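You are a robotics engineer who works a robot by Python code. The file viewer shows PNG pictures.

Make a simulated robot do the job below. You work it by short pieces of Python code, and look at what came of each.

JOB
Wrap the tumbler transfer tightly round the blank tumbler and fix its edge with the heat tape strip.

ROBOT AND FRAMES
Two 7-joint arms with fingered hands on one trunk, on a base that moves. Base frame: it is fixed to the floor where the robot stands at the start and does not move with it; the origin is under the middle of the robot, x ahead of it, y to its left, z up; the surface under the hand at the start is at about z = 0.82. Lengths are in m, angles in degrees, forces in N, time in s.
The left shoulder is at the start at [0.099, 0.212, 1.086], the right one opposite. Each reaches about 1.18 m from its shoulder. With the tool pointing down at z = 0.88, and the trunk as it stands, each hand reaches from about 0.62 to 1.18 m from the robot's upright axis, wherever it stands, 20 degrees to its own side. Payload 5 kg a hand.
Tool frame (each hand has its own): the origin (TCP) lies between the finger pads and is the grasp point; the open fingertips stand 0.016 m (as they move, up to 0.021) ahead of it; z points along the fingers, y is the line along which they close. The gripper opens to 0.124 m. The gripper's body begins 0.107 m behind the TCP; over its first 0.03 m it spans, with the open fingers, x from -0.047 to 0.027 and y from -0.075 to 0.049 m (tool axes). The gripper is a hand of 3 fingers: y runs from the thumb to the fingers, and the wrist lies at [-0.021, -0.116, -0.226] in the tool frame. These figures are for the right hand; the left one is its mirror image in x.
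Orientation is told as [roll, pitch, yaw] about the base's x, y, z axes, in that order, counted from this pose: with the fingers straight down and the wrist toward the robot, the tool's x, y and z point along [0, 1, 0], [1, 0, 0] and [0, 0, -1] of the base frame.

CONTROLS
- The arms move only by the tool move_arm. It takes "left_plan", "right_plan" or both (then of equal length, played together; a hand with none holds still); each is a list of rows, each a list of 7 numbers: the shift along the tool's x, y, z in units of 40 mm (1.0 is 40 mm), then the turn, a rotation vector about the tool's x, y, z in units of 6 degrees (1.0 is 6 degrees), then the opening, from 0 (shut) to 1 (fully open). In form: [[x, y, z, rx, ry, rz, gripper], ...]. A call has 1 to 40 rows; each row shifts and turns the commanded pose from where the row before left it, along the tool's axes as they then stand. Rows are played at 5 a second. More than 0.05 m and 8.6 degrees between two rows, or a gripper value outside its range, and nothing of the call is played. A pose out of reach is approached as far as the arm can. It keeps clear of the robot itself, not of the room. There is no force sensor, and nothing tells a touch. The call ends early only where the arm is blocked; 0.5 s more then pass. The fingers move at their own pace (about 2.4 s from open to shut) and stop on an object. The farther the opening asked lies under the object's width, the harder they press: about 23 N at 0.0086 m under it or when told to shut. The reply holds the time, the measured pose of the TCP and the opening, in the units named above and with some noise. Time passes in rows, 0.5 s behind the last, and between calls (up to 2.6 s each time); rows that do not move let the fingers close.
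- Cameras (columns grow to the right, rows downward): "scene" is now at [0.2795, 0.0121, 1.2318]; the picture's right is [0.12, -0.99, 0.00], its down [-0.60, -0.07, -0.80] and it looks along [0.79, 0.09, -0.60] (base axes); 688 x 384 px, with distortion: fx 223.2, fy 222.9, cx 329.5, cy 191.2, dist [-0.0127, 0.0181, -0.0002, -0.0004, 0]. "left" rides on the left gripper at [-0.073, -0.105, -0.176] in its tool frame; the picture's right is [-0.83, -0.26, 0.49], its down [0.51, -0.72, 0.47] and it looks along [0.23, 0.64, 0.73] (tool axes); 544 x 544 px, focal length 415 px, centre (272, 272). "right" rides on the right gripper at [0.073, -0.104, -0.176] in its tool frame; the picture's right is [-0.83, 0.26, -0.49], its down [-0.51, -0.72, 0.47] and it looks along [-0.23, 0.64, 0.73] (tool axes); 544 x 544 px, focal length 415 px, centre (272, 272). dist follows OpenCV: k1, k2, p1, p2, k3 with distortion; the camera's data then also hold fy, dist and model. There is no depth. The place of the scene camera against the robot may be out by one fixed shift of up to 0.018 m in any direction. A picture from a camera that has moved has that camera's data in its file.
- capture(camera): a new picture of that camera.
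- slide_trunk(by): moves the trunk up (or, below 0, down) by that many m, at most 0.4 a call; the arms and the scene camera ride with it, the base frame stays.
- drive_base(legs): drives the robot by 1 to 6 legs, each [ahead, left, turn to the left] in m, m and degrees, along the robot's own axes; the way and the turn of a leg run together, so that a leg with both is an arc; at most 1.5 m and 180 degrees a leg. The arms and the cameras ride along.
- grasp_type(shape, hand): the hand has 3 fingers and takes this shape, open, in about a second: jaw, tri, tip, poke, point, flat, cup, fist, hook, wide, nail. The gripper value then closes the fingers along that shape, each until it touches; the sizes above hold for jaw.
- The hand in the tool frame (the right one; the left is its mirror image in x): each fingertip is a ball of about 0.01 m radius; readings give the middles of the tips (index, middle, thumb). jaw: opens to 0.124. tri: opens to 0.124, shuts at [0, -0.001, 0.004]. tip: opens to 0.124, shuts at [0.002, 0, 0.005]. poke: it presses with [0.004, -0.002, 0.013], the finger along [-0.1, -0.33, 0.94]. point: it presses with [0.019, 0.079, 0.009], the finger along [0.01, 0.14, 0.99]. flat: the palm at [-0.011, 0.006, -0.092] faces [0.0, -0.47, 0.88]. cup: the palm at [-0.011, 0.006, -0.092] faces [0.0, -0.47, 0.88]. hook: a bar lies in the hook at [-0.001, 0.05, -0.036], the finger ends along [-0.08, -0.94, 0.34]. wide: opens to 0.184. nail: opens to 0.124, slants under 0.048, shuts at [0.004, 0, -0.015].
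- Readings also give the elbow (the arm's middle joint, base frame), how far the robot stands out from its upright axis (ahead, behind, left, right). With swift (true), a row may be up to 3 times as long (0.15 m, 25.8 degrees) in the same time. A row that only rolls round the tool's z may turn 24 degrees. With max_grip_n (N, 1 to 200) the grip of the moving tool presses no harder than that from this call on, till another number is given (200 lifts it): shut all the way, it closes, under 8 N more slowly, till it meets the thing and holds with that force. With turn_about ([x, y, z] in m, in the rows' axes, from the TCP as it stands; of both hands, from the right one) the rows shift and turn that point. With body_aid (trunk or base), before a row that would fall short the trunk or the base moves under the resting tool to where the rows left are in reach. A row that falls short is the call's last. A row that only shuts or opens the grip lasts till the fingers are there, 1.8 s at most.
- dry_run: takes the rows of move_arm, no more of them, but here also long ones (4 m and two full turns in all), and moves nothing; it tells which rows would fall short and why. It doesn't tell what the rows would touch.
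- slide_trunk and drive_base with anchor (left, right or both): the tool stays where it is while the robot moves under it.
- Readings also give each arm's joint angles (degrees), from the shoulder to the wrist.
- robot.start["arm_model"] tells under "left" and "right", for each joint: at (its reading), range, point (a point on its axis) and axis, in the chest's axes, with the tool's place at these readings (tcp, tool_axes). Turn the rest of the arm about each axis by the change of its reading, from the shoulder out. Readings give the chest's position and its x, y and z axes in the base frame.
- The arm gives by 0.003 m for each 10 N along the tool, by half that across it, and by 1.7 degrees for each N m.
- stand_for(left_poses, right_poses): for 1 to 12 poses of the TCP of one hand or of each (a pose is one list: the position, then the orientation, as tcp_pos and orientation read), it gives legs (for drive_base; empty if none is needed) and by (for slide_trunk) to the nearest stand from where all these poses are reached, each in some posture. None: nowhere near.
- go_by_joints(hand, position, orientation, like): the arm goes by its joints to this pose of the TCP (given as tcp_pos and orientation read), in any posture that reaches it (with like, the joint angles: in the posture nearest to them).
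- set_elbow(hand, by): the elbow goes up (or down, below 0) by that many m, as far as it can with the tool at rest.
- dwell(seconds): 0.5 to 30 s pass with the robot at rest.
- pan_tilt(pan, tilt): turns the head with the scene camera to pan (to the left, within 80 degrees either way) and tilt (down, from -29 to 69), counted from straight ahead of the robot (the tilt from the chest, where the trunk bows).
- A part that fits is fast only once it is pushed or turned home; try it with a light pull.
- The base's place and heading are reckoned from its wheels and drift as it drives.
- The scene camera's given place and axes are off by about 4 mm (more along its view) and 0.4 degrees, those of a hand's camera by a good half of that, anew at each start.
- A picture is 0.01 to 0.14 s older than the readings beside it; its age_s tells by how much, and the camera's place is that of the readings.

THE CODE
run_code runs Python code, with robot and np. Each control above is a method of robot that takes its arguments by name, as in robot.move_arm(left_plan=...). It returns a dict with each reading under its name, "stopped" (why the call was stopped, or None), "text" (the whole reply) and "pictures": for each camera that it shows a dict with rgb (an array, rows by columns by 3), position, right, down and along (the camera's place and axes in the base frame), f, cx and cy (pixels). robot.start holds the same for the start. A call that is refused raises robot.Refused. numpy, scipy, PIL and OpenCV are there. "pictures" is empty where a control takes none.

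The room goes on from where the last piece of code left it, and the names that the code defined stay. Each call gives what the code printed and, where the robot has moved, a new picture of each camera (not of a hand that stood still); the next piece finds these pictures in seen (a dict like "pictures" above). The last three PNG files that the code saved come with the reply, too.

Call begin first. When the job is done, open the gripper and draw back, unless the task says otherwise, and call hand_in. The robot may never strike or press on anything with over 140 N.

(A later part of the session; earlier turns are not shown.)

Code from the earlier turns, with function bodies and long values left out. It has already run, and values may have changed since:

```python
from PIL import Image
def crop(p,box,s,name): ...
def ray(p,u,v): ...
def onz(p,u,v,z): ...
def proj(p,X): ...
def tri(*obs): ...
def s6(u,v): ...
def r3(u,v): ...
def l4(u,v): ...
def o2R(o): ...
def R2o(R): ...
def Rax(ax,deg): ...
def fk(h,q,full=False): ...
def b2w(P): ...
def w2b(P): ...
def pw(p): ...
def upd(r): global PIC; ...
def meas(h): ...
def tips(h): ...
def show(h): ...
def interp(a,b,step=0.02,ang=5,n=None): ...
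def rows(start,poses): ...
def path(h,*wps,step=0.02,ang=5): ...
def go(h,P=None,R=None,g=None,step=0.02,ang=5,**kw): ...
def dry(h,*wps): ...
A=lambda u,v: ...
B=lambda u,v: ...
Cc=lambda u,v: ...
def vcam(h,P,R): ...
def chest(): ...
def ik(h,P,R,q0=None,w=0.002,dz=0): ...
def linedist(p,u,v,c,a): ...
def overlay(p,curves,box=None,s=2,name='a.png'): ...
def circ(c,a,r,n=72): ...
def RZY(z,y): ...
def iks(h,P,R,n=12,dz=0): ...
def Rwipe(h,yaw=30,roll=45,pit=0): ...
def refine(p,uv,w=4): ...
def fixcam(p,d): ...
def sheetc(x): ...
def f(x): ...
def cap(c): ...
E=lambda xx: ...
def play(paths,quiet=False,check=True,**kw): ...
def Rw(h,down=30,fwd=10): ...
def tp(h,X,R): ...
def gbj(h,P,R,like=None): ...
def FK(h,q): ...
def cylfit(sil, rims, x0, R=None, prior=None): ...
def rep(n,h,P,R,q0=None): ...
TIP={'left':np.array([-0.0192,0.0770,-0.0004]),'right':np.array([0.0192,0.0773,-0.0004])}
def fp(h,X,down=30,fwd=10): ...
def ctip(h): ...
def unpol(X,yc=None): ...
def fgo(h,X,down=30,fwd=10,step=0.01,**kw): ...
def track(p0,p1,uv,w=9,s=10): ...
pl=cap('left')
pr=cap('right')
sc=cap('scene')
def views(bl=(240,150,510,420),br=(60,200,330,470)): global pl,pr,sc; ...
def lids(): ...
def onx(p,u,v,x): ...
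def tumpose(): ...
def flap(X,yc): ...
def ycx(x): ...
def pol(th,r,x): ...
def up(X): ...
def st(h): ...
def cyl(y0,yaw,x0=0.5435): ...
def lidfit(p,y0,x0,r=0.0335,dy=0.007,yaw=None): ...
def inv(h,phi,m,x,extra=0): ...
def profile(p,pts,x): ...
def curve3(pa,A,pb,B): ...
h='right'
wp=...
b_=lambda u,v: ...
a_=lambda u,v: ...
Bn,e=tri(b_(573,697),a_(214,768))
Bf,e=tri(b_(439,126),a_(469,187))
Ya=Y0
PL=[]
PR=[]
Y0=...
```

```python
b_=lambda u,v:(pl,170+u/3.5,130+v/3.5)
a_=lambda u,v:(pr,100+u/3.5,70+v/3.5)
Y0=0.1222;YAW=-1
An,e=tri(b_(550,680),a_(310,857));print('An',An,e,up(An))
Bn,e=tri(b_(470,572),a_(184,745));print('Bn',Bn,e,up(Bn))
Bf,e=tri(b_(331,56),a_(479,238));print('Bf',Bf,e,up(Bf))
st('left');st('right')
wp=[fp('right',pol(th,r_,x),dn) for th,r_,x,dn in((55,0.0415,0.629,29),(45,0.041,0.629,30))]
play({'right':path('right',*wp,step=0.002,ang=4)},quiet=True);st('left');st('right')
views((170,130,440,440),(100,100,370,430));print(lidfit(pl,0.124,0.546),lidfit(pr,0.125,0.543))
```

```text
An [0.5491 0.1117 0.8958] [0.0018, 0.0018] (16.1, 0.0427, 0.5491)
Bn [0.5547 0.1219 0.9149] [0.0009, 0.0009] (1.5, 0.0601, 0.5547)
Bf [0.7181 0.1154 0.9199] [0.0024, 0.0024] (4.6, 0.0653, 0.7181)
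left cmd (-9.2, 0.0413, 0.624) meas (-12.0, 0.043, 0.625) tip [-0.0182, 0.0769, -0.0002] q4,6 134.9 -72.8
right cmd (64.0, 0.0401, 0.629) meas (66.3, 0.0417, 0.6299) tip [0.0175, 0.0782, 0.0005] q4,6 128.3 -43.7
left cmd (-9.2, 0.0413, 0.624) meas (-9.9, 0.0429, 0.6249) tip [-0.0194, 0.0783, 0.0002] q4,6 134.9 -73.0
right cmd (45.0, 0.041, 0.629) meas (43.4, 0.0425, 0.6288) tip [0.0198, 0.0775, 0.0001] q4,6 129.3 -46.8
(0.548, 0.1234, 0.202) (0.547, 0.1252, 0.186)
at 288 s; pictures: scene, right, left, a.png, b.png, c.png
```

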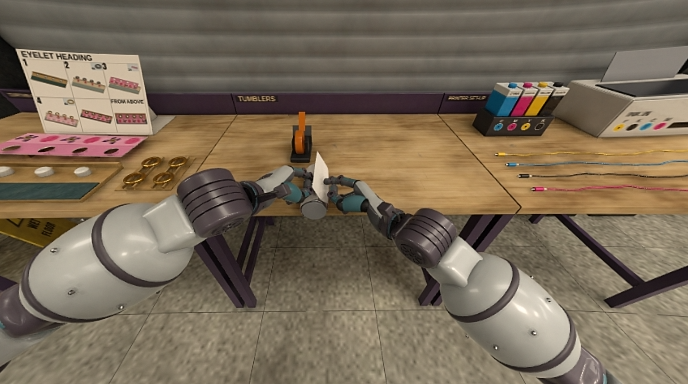

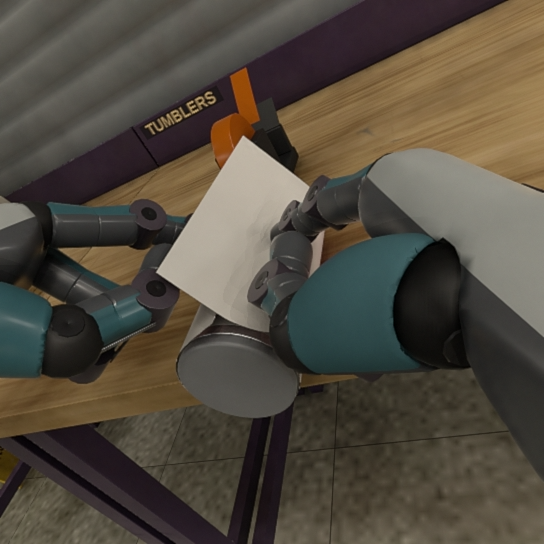

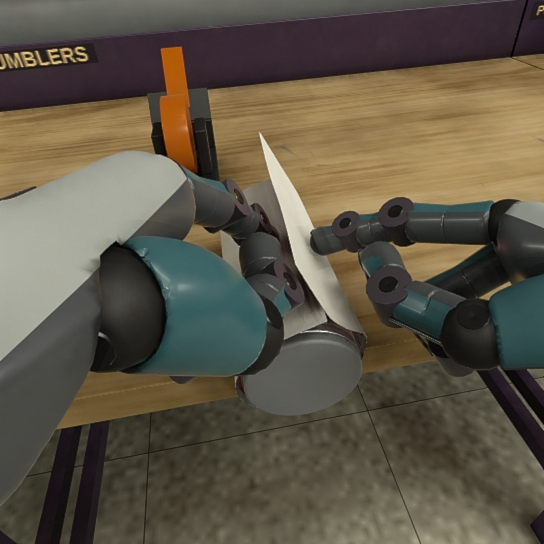

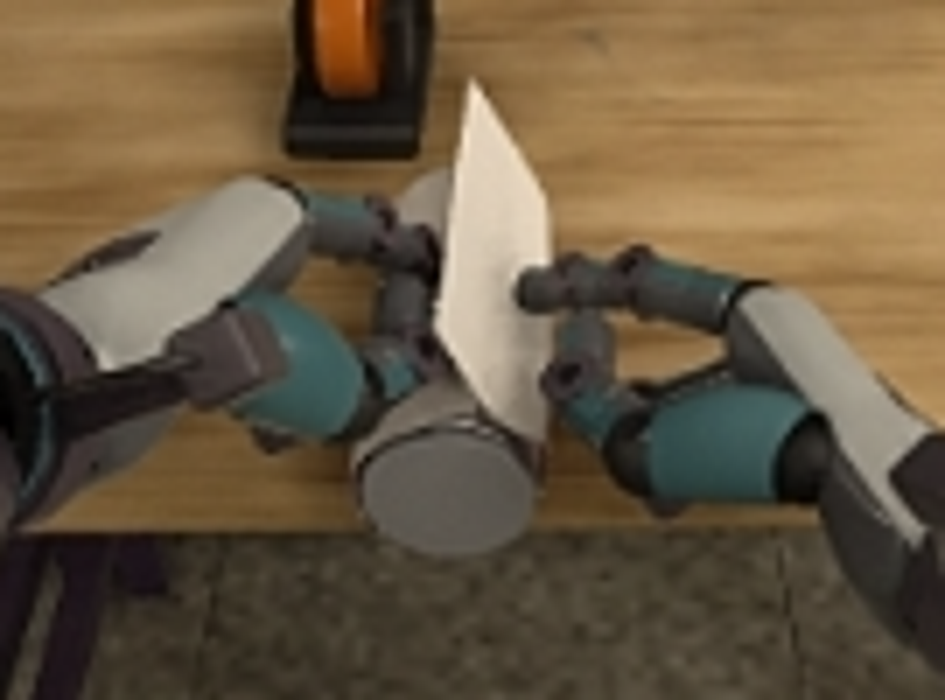

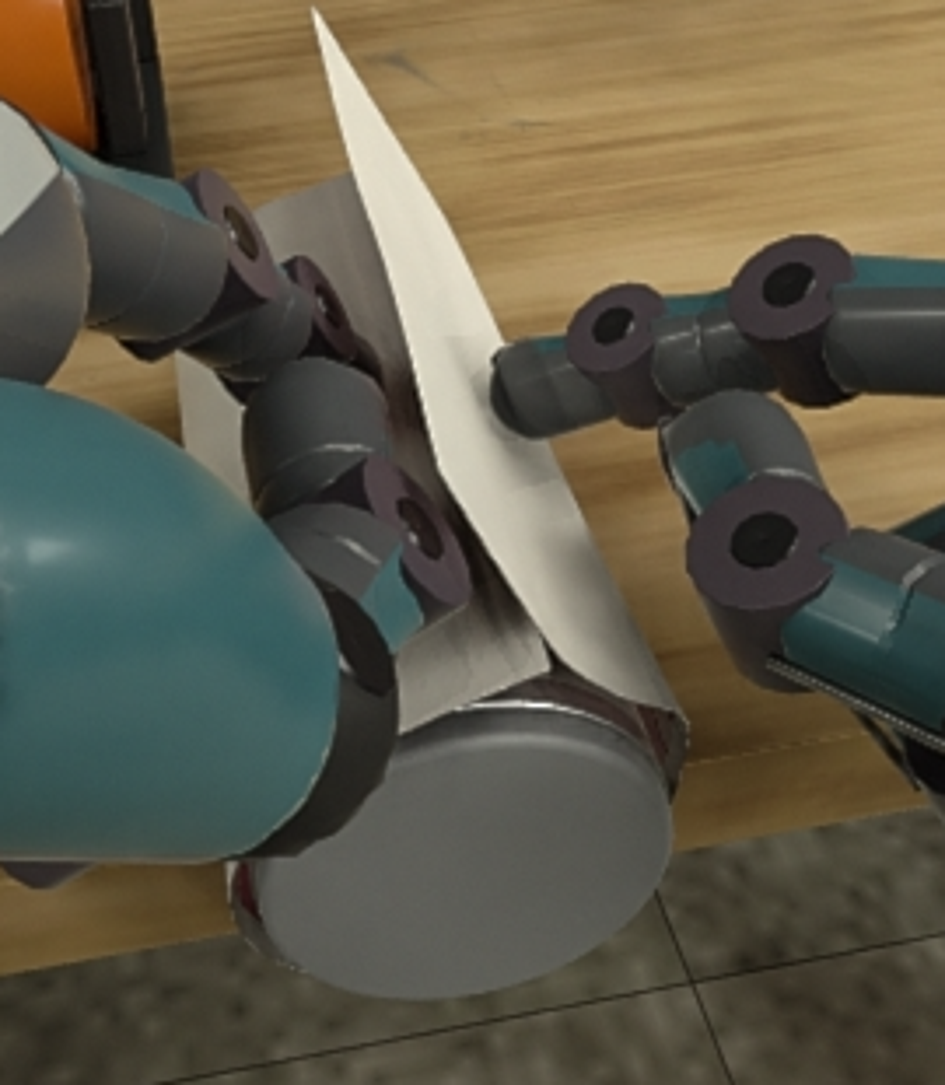

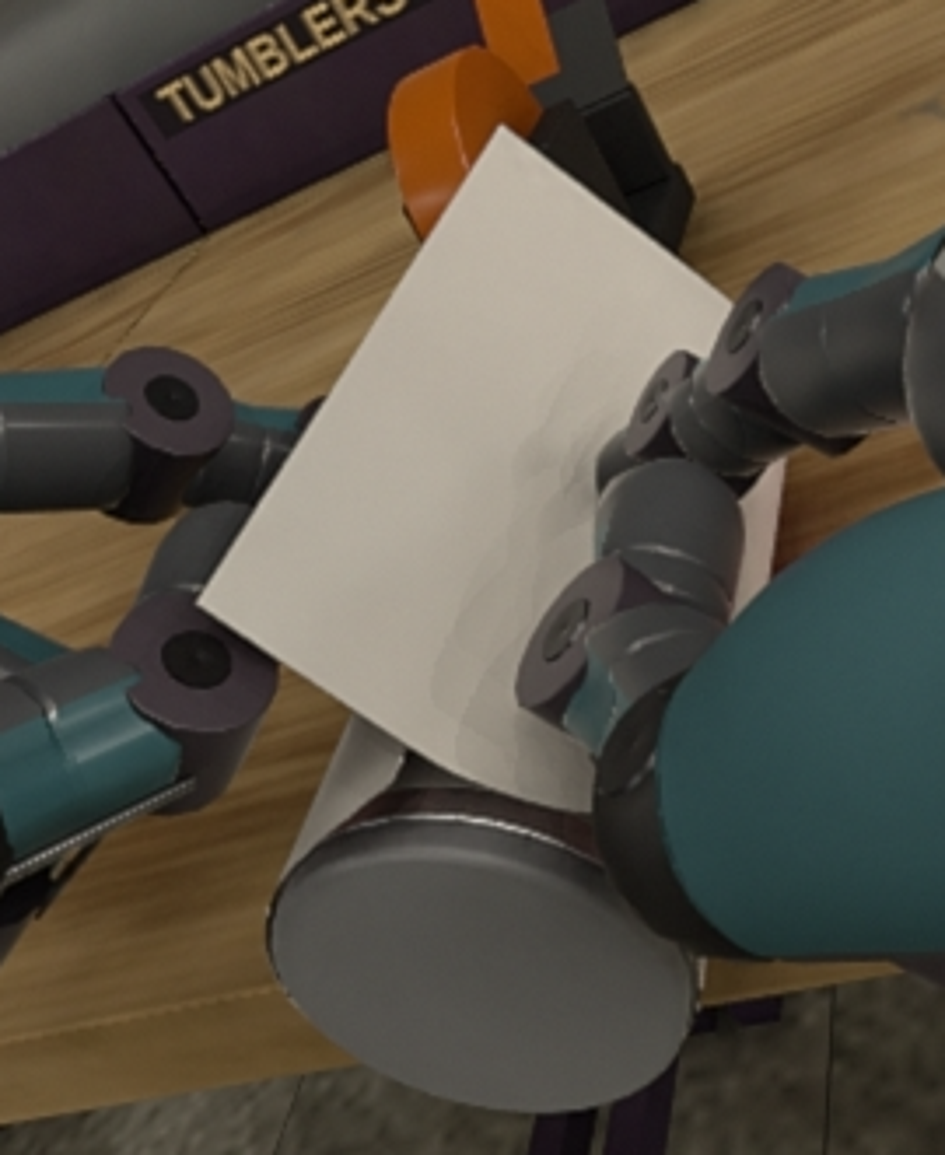

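```python
crop(pl,(230,270,390,420),7,'a.png');crop(pr,(160,270,320,420),7,'b.png')
b_=lambda u,v:(pl,170+u/3.5,130+v/3.5)
a_=lambda u,v:(pr,100+u/3.5,100+v/3.5)
Y0=0.1228
An,e=tri(b_(551,670),a_(400,780));print('An',An,e,up(An))
Bn,e=tri(b_(440,470),a_(196,603));print('Bn',Bn,e,up(Bn))
Bf,e=tri(b_(313,6),a_(503,125));print('Bf',Bf,e,up(Bf))
```

```text
An [0.5484 0.1112 0.8989] [0.0003, 0.0003] (16.4, 0.046, 0.5484)
Bn [0.5549 0.1251 0.9322] [0.0005, 0.0005] (-0.8, 0.0774, 0.5549)
Bf [0.7163 0.118  0.9314] [0.0008, 0.0008] (2.4, 0.0766, 0.7163)
at 288 s; pictures: a.png, b.png
```

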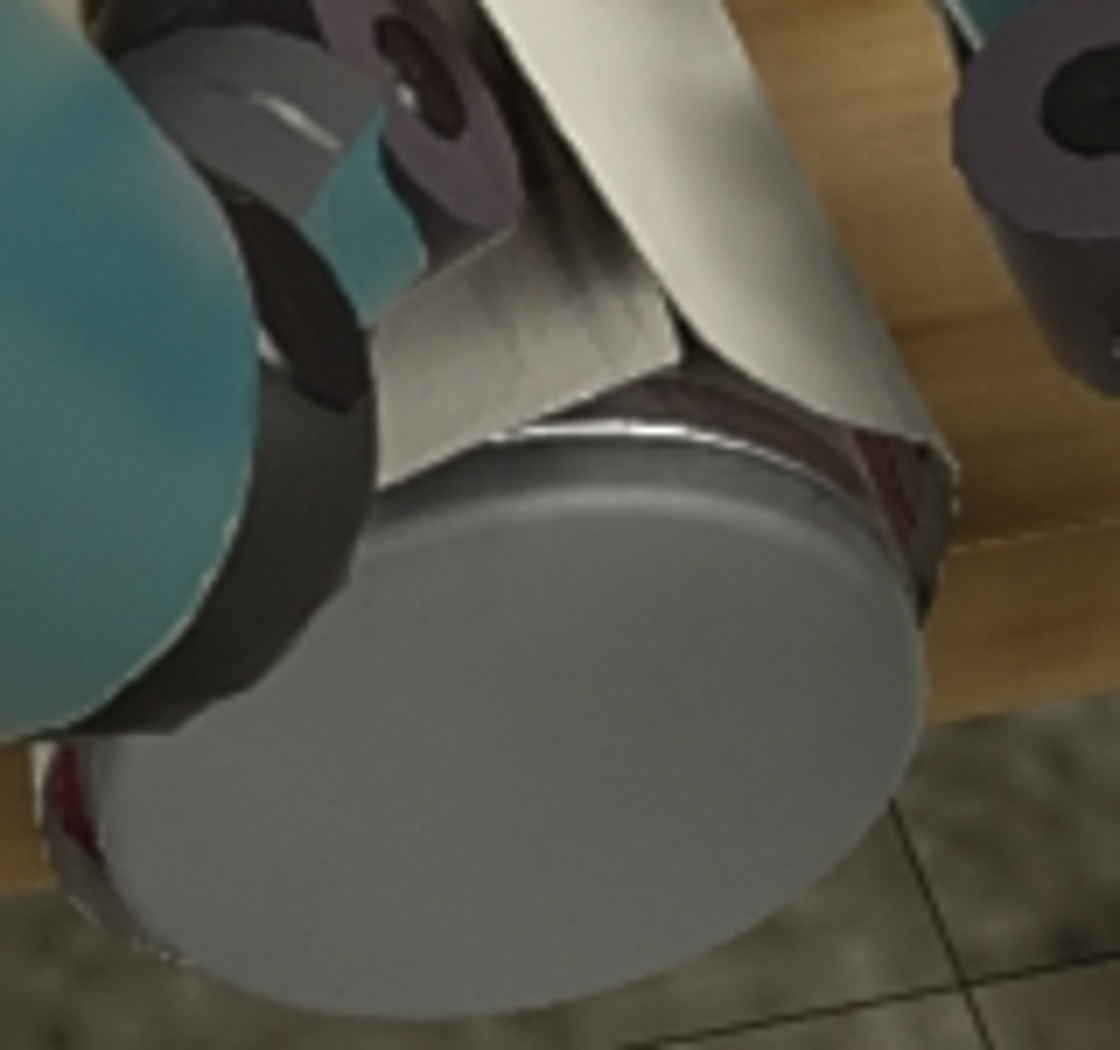

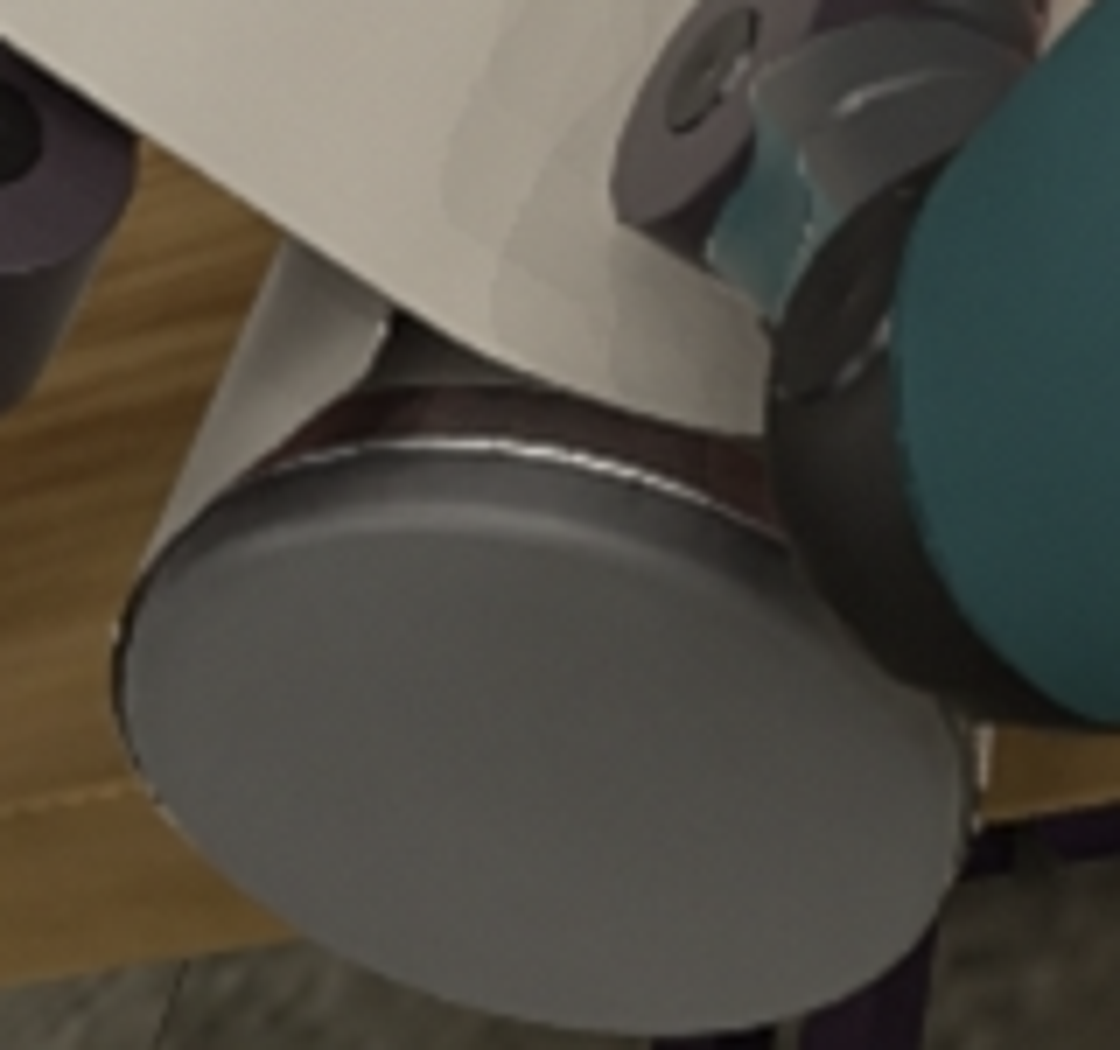

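```python
Ya=Y0;PL=[];PR=[]
for t in np.linspace(0,1,11)[1:]:
    Y0=Ya+0.012*t
    PL.append(fp('left',pol(-9-16*t,0.0408,0.624),60));PR.append(fp('right',pol(45+2*t,0.041,0.629-0.002*t),30))
play({'left':PL,'right':PR},quiet=True);st('left');st('right')
views((200,130,440,440),(100,100,340,430));print(lidfit(pl,0.136,0.547),lidfit(pr,0.136,0.545))
```

```text
left cmd (-25.0, 0.0408, 0.624) meas (-24.2, 0.0412, 0.6256) tip [-0.0194, 0.0783, 0.0002] q4,6 135.2 -69.9
right cmd (47.0, 0.041, 0.627) meas (49.7, 0.0427, 0.629) tip [0.0175, 0.0778, -0.0006] q4,6 129.5 -48.7
(0.55, 0.1338, 0.191) (0.5455, 0.133, 0.164)
at 290 s; pictures: scene, right, left, a.png, b.png, c.png
```

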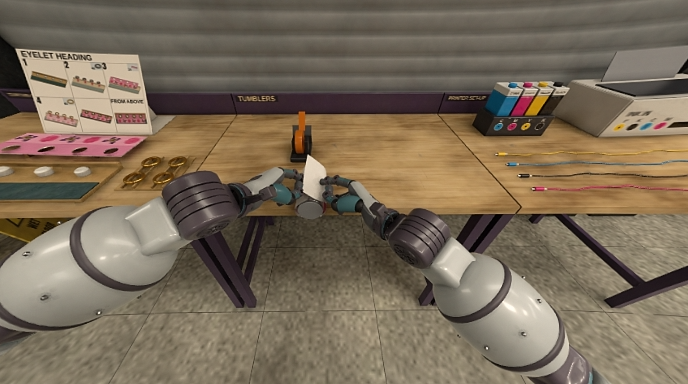

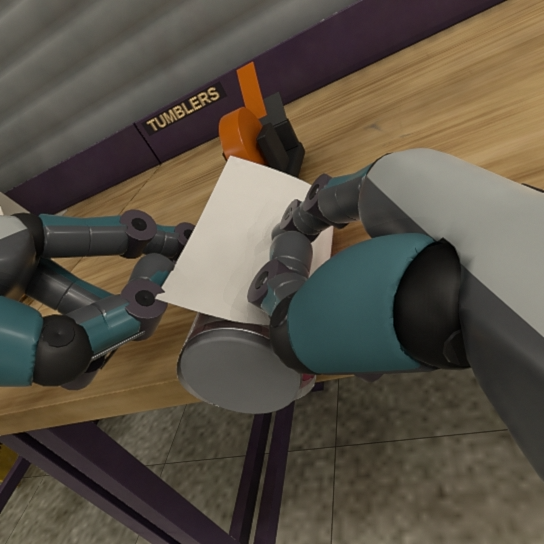

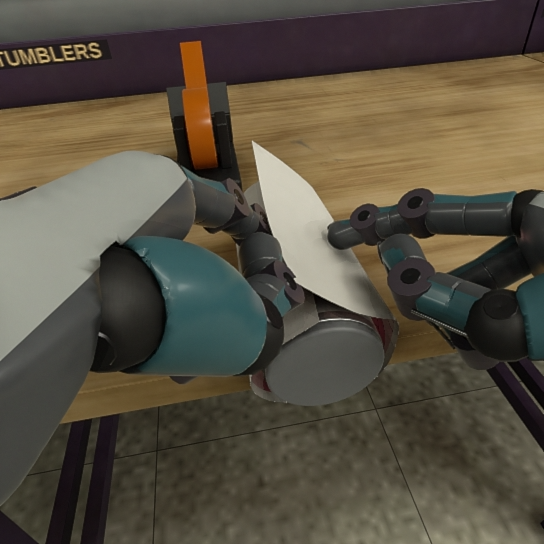

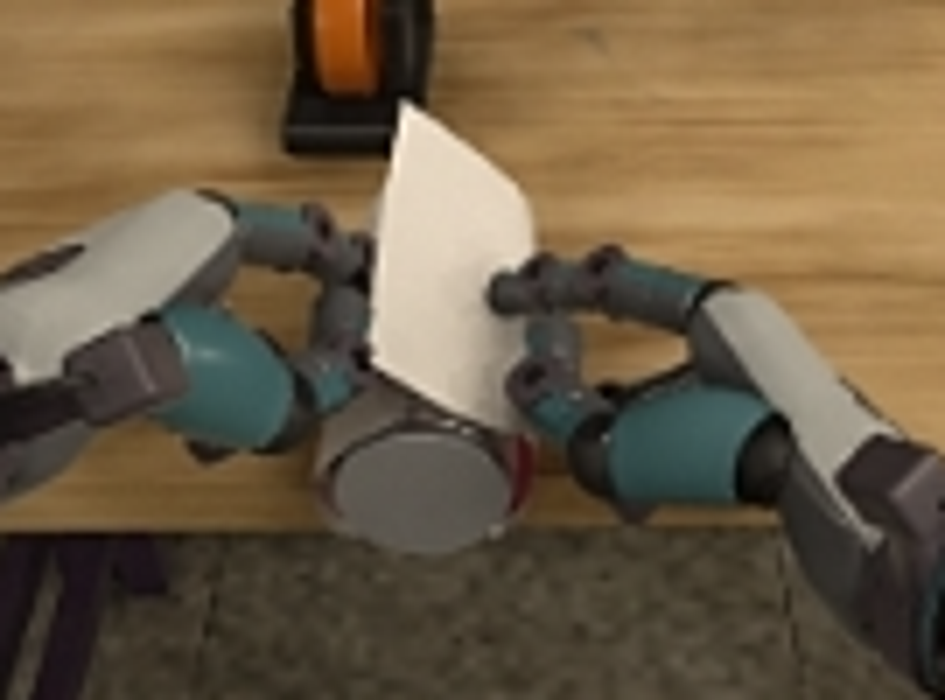

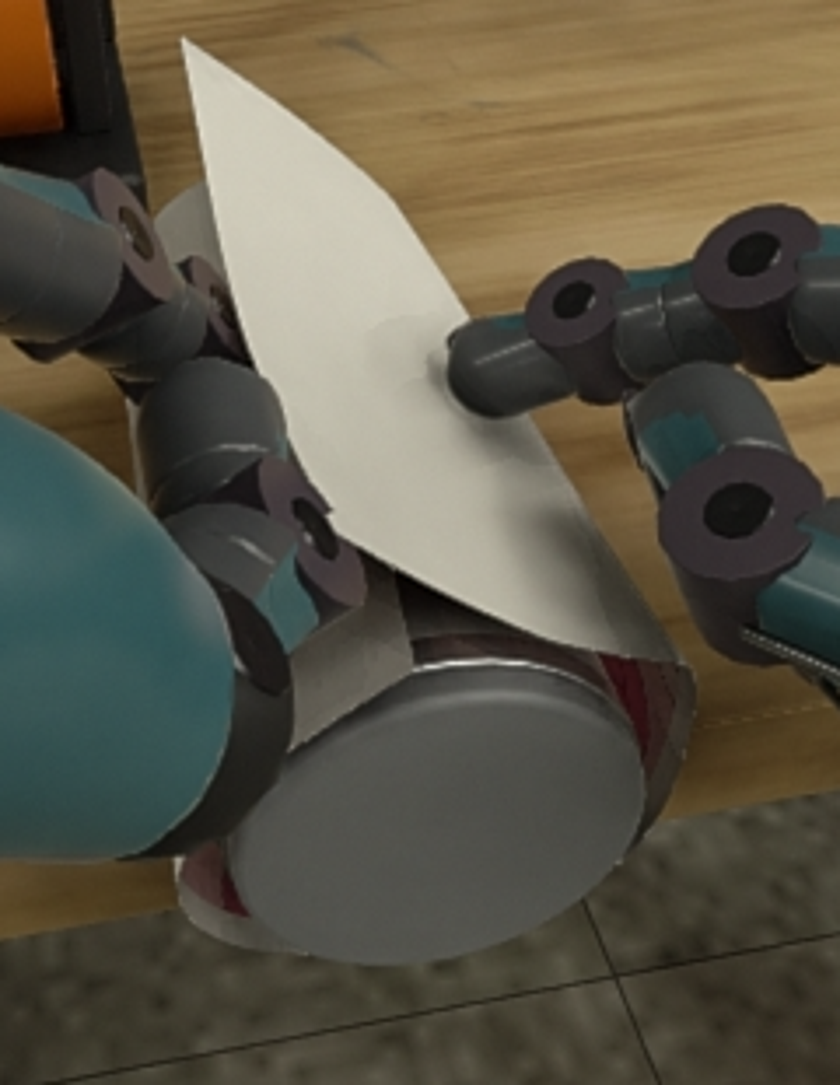

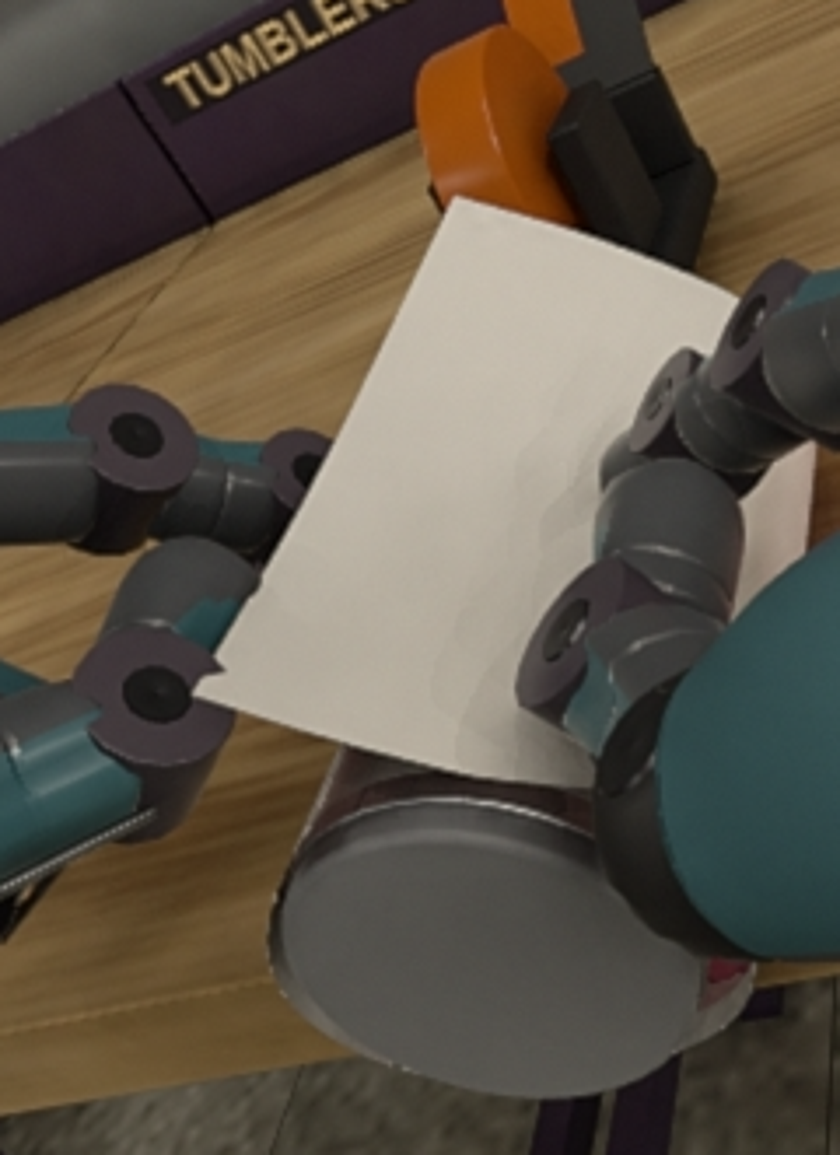

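```python
Y0=0.1322;YAW=-1;st('left');st('right')
wp=[fp('left',pol(th,r_,0.624),dn) for th,r_,dn in((-20,0.0415,54),(-12,0.042,48),(-7,0.042,45))]
play({'left':path('left',*wp,step=0.0015,ang=2)},quiet=True);st('left');st('right')
views((200,130,440,440),(100,100,340,430));print(lidfit(pl,0.133,0.547),lidfit(pr,0.133,0.545))
```

```text
left cmd (-28.2, 0.042, 0.624) meas (-27.5, 0.0424, 0.6256) tip [-0.0194, 0.0783, 0.0002] q4,6 135.2 -69.9
right cmd (44.4, 0.0391, 0.627) meas (47.4, 0.0407, 0.629) tip [0.0175, 0.0778, -0.0006] q4,6 129.5 -48.7
left cmd (-7.0, 0.042, 0.624) meas (-9.0, 0.0437, 0.6253) tip [-0.019, 0.0769, -0.0005] q4,6 133.7 -56.1
right cmd (44.4, 0.0391, 0.627) meas (45.5, 0.042, 0.6289) tip [0.0192, 0.0778, -0.0011] q4,6 129.6 -48.8
(0.5475, 0.1328, 0.182) (0.5445, 0.1316, 0.188)
at 297 s; pictures: scene, left, a.png, b.png, c.png
```

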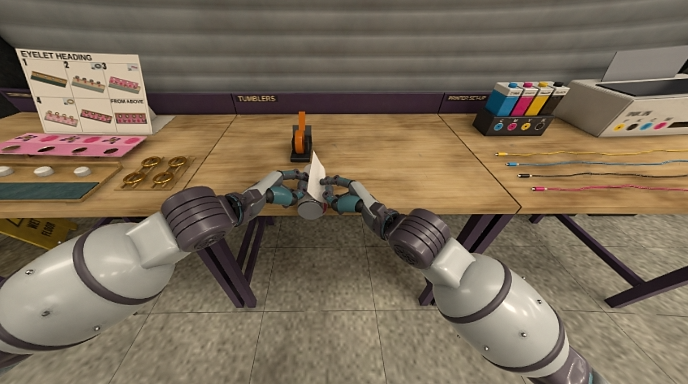

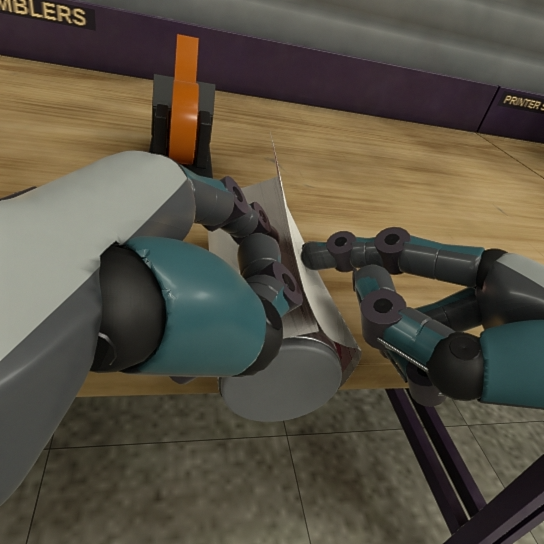

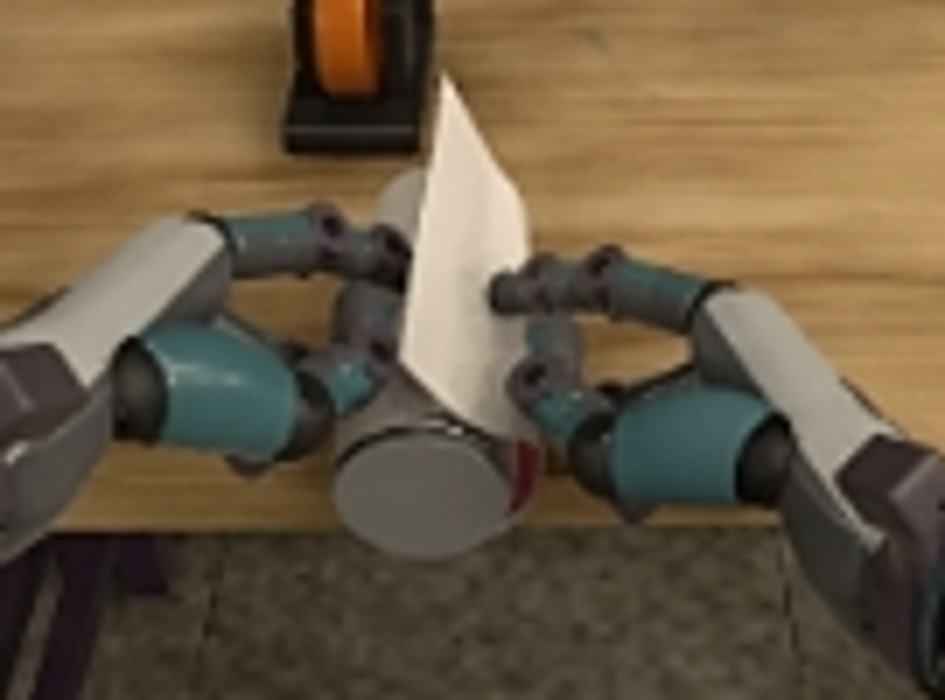

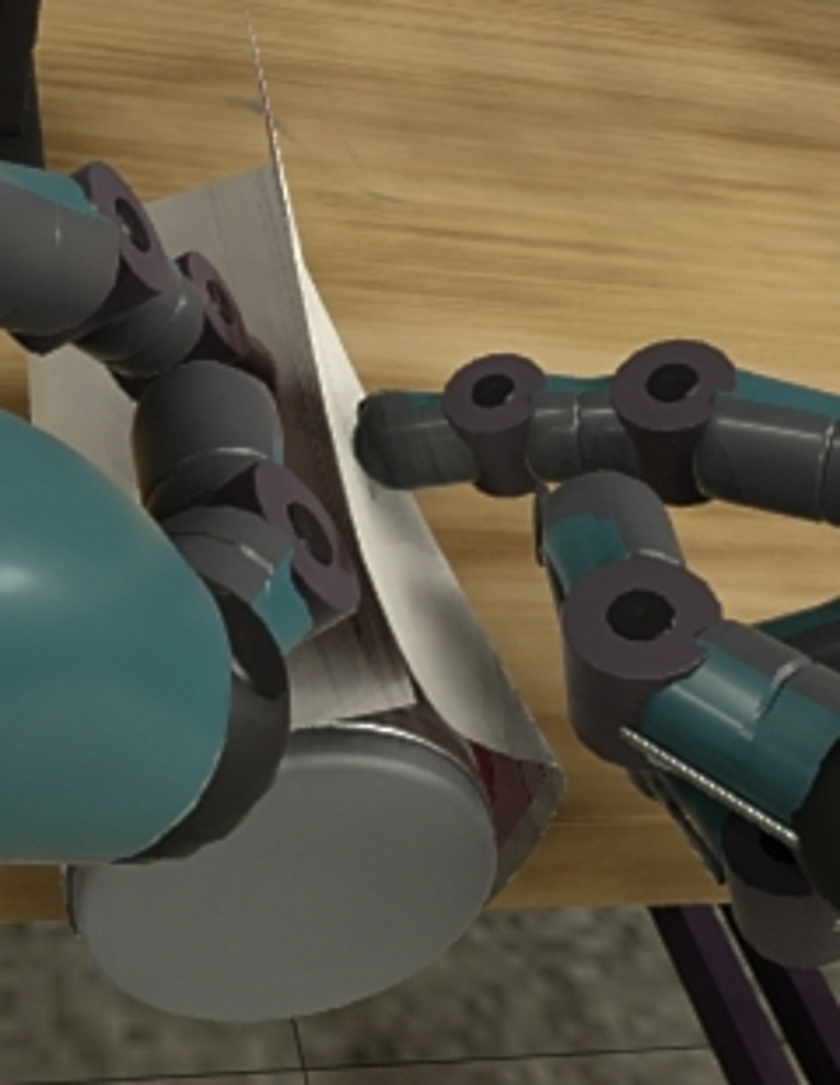

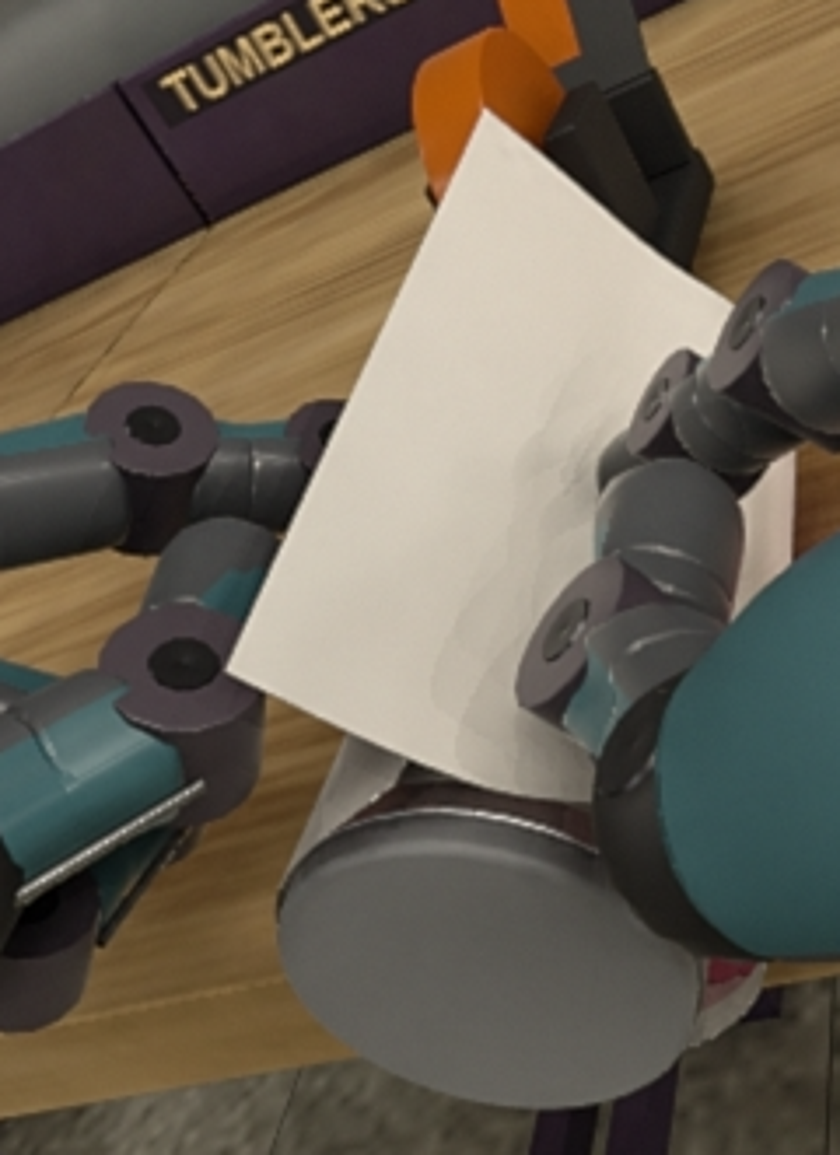

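```python
views((200,130,500,430),(100,100,400,400)); st('left'); st('right')
Image.fromarray(np.hstack([pl['rgb'],pr['rgb']])).save('a.png')
```

```text
left cmd (-7.0, 0.042, 0.624) meas (-9.0, 0.0437, 0.6253) tip [-0.019, 0.0769, -0.0005] q4,6 133.7 -56.1
right cmd (44.4, 0.0391, 0.627) meas (45.5, 0.042, 0.6289) tip [0.0192, 0.0778, -0.0011] q4,6 129.6 -48.8
at 297 s; pictures: b.png, c.png, a.png
```

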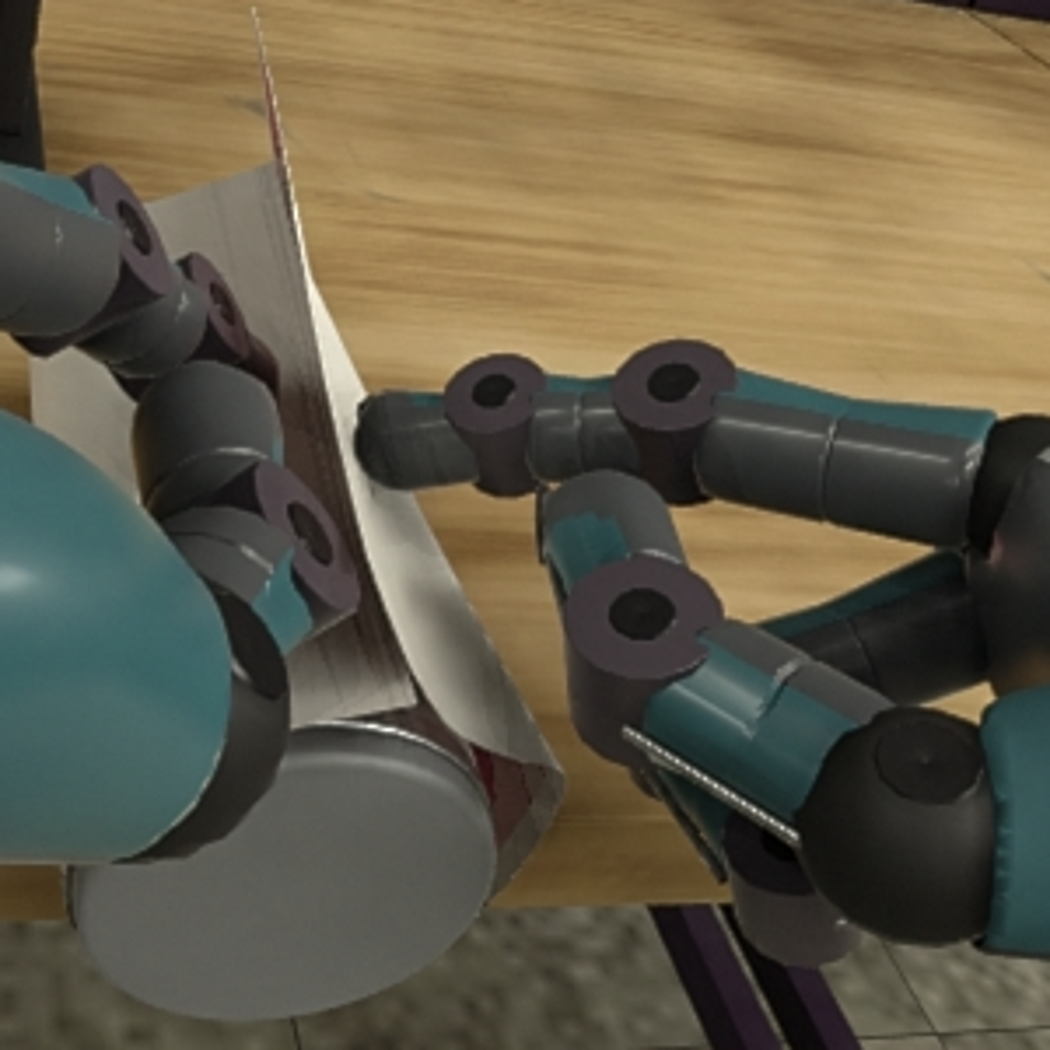

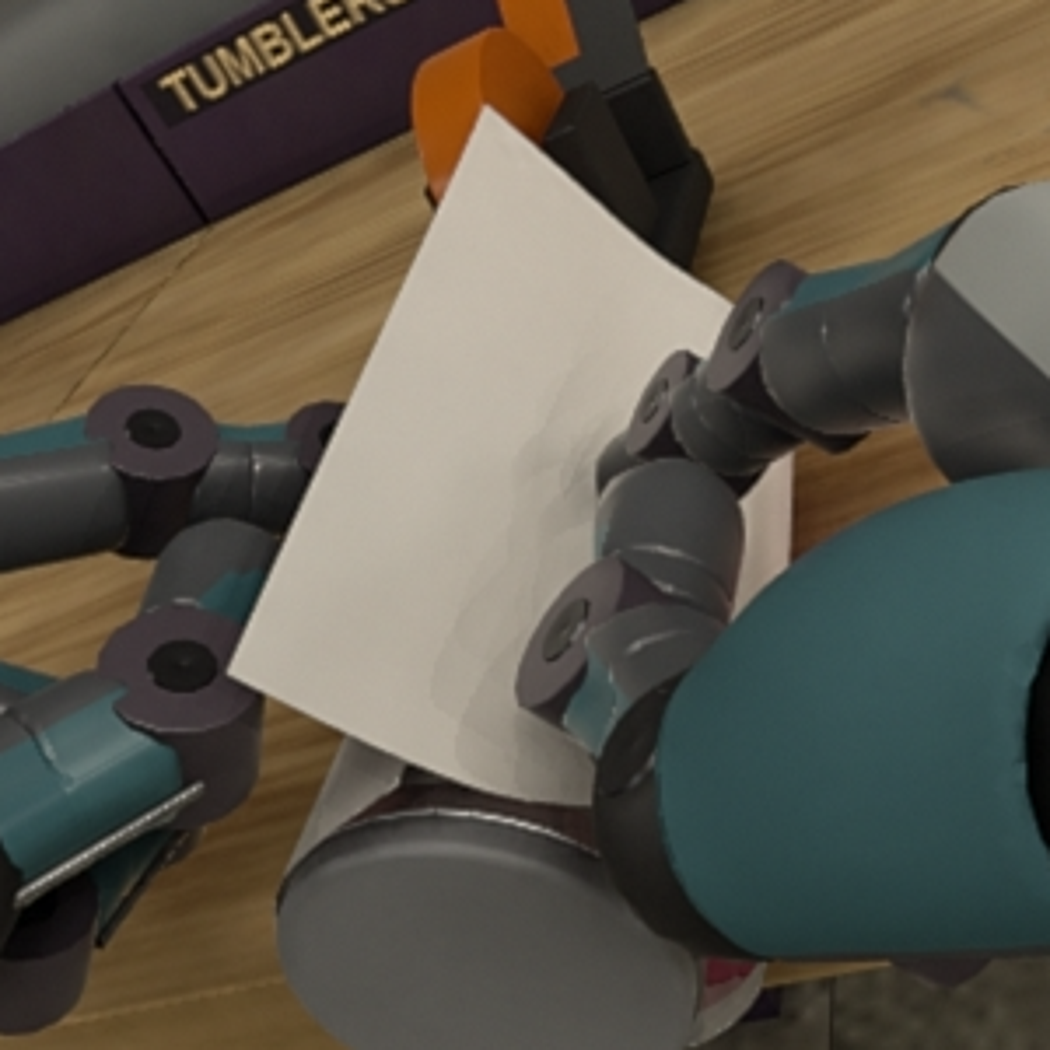

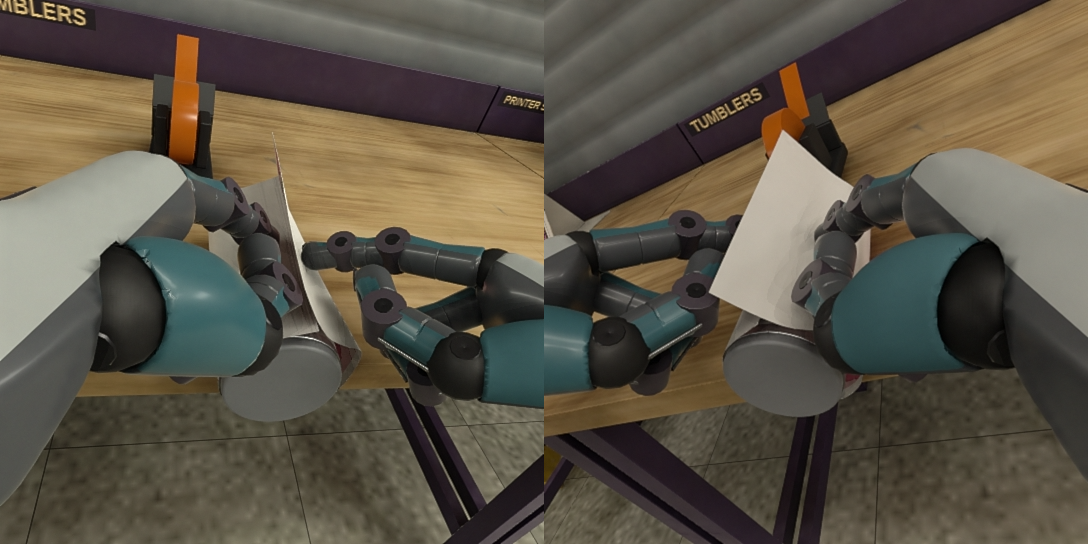

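```python
print(lidfit(pl,Y0,0.547),lidfit(pr,Y0,0.545))
crop(pl,(270,290,380,400),9,'b.png');crop(pr,(170,280,280,390),9,'c.png')
X=onx(pl,200+416/3.5,130+703/3.5,0.551);print('A near',X,up(X))
X=onx(pl,200+277/3.5,130+162/3.5,0.711);print('A far',X,up(X))
X,e=tri((pl,200+253/3.5,130+8/3.5),(pr,100+487/3.5,100+105/3.5));print('B far',X,e,up(X))
X=onx(pr,100+230/3.5,100+675/3.5,0.551);print('B near',X,up(X))
X,e=tri((pl,200+416/3.5,130+703/3.5),(pr,100+400/3.5,100+785/3.5));print('A near tri',X,e,up(X))
```

```text
(0.5475, 0.1328, 0.186) (0.5445, 0.1316, 0.188)
A near [0.551  0.1225 0.8953] (15.2, 0.042, 0.551)
A far [0.711  0.1143 0.9034] (18.7, 0.0513, 0.711)
B far [0.7112 0.1269 0.9359] [0.0011, 0.0011] (2.7, 0.0812, 0.7112)
B near [0.551  0.1368 0.9191] (-2.9, 0.0644, 0.551)
A near tri [0.5493 0.1232 0.8956] [0.001, 0.001] (14.2, 0.0421, 0.5493)
at 297 s; pictures: b.png, c.png
```

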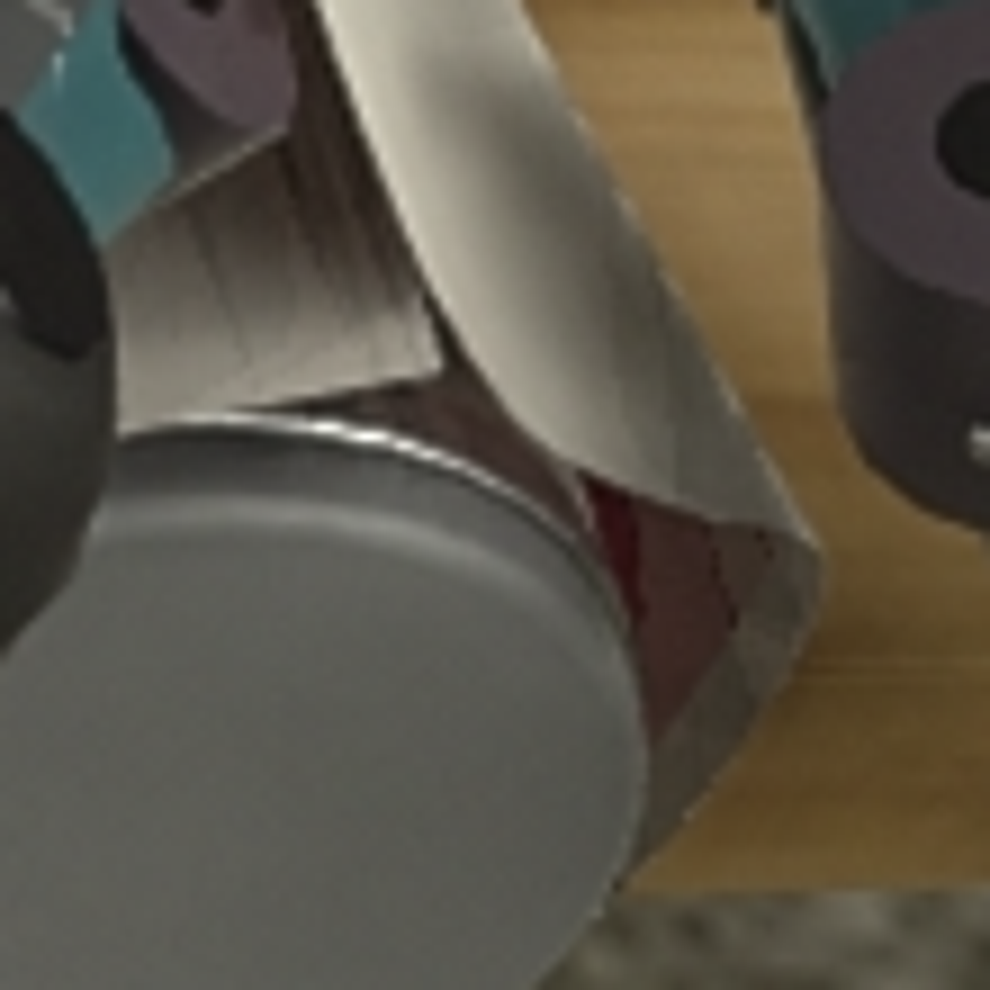

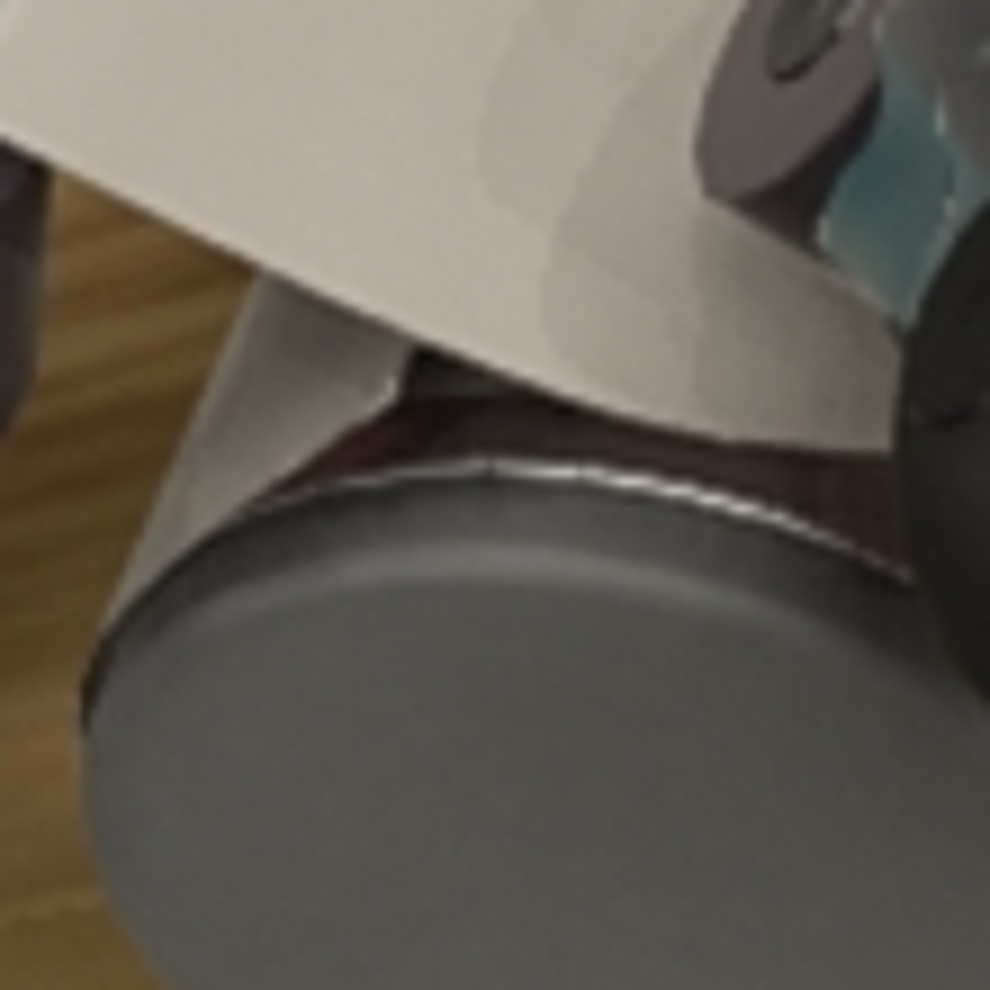

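```python
def ring(x,r=0.0345,a=-180,b=180,s=5): return np.array([pol(t,r,x) for t in np.arange(a,b+1e-6,s)])
def ticks(x,r=0.0345): return np.array([pol(t,r,x) for t in [-60,-30,0,30,60]])
overlay(pl,[ring(0.551),ring(0.711),ticks(0.551),ticks(0.711)],(180,120,420,430),3.5,'b.png')
overlay(sc,[ring(0.551),ring(0.711),ticks(0.551),ticks(0.711)],(250,130,385,240),7,'a.png')
print(pl['position'],pr['position'],sc['position'])
```

```text
[0.4137 0.2005 1.0373] [0.4148 0.0102 1.0054] [0.151  0.0896 1.2823]
at 297 s; pictures: b.png, a.png
```

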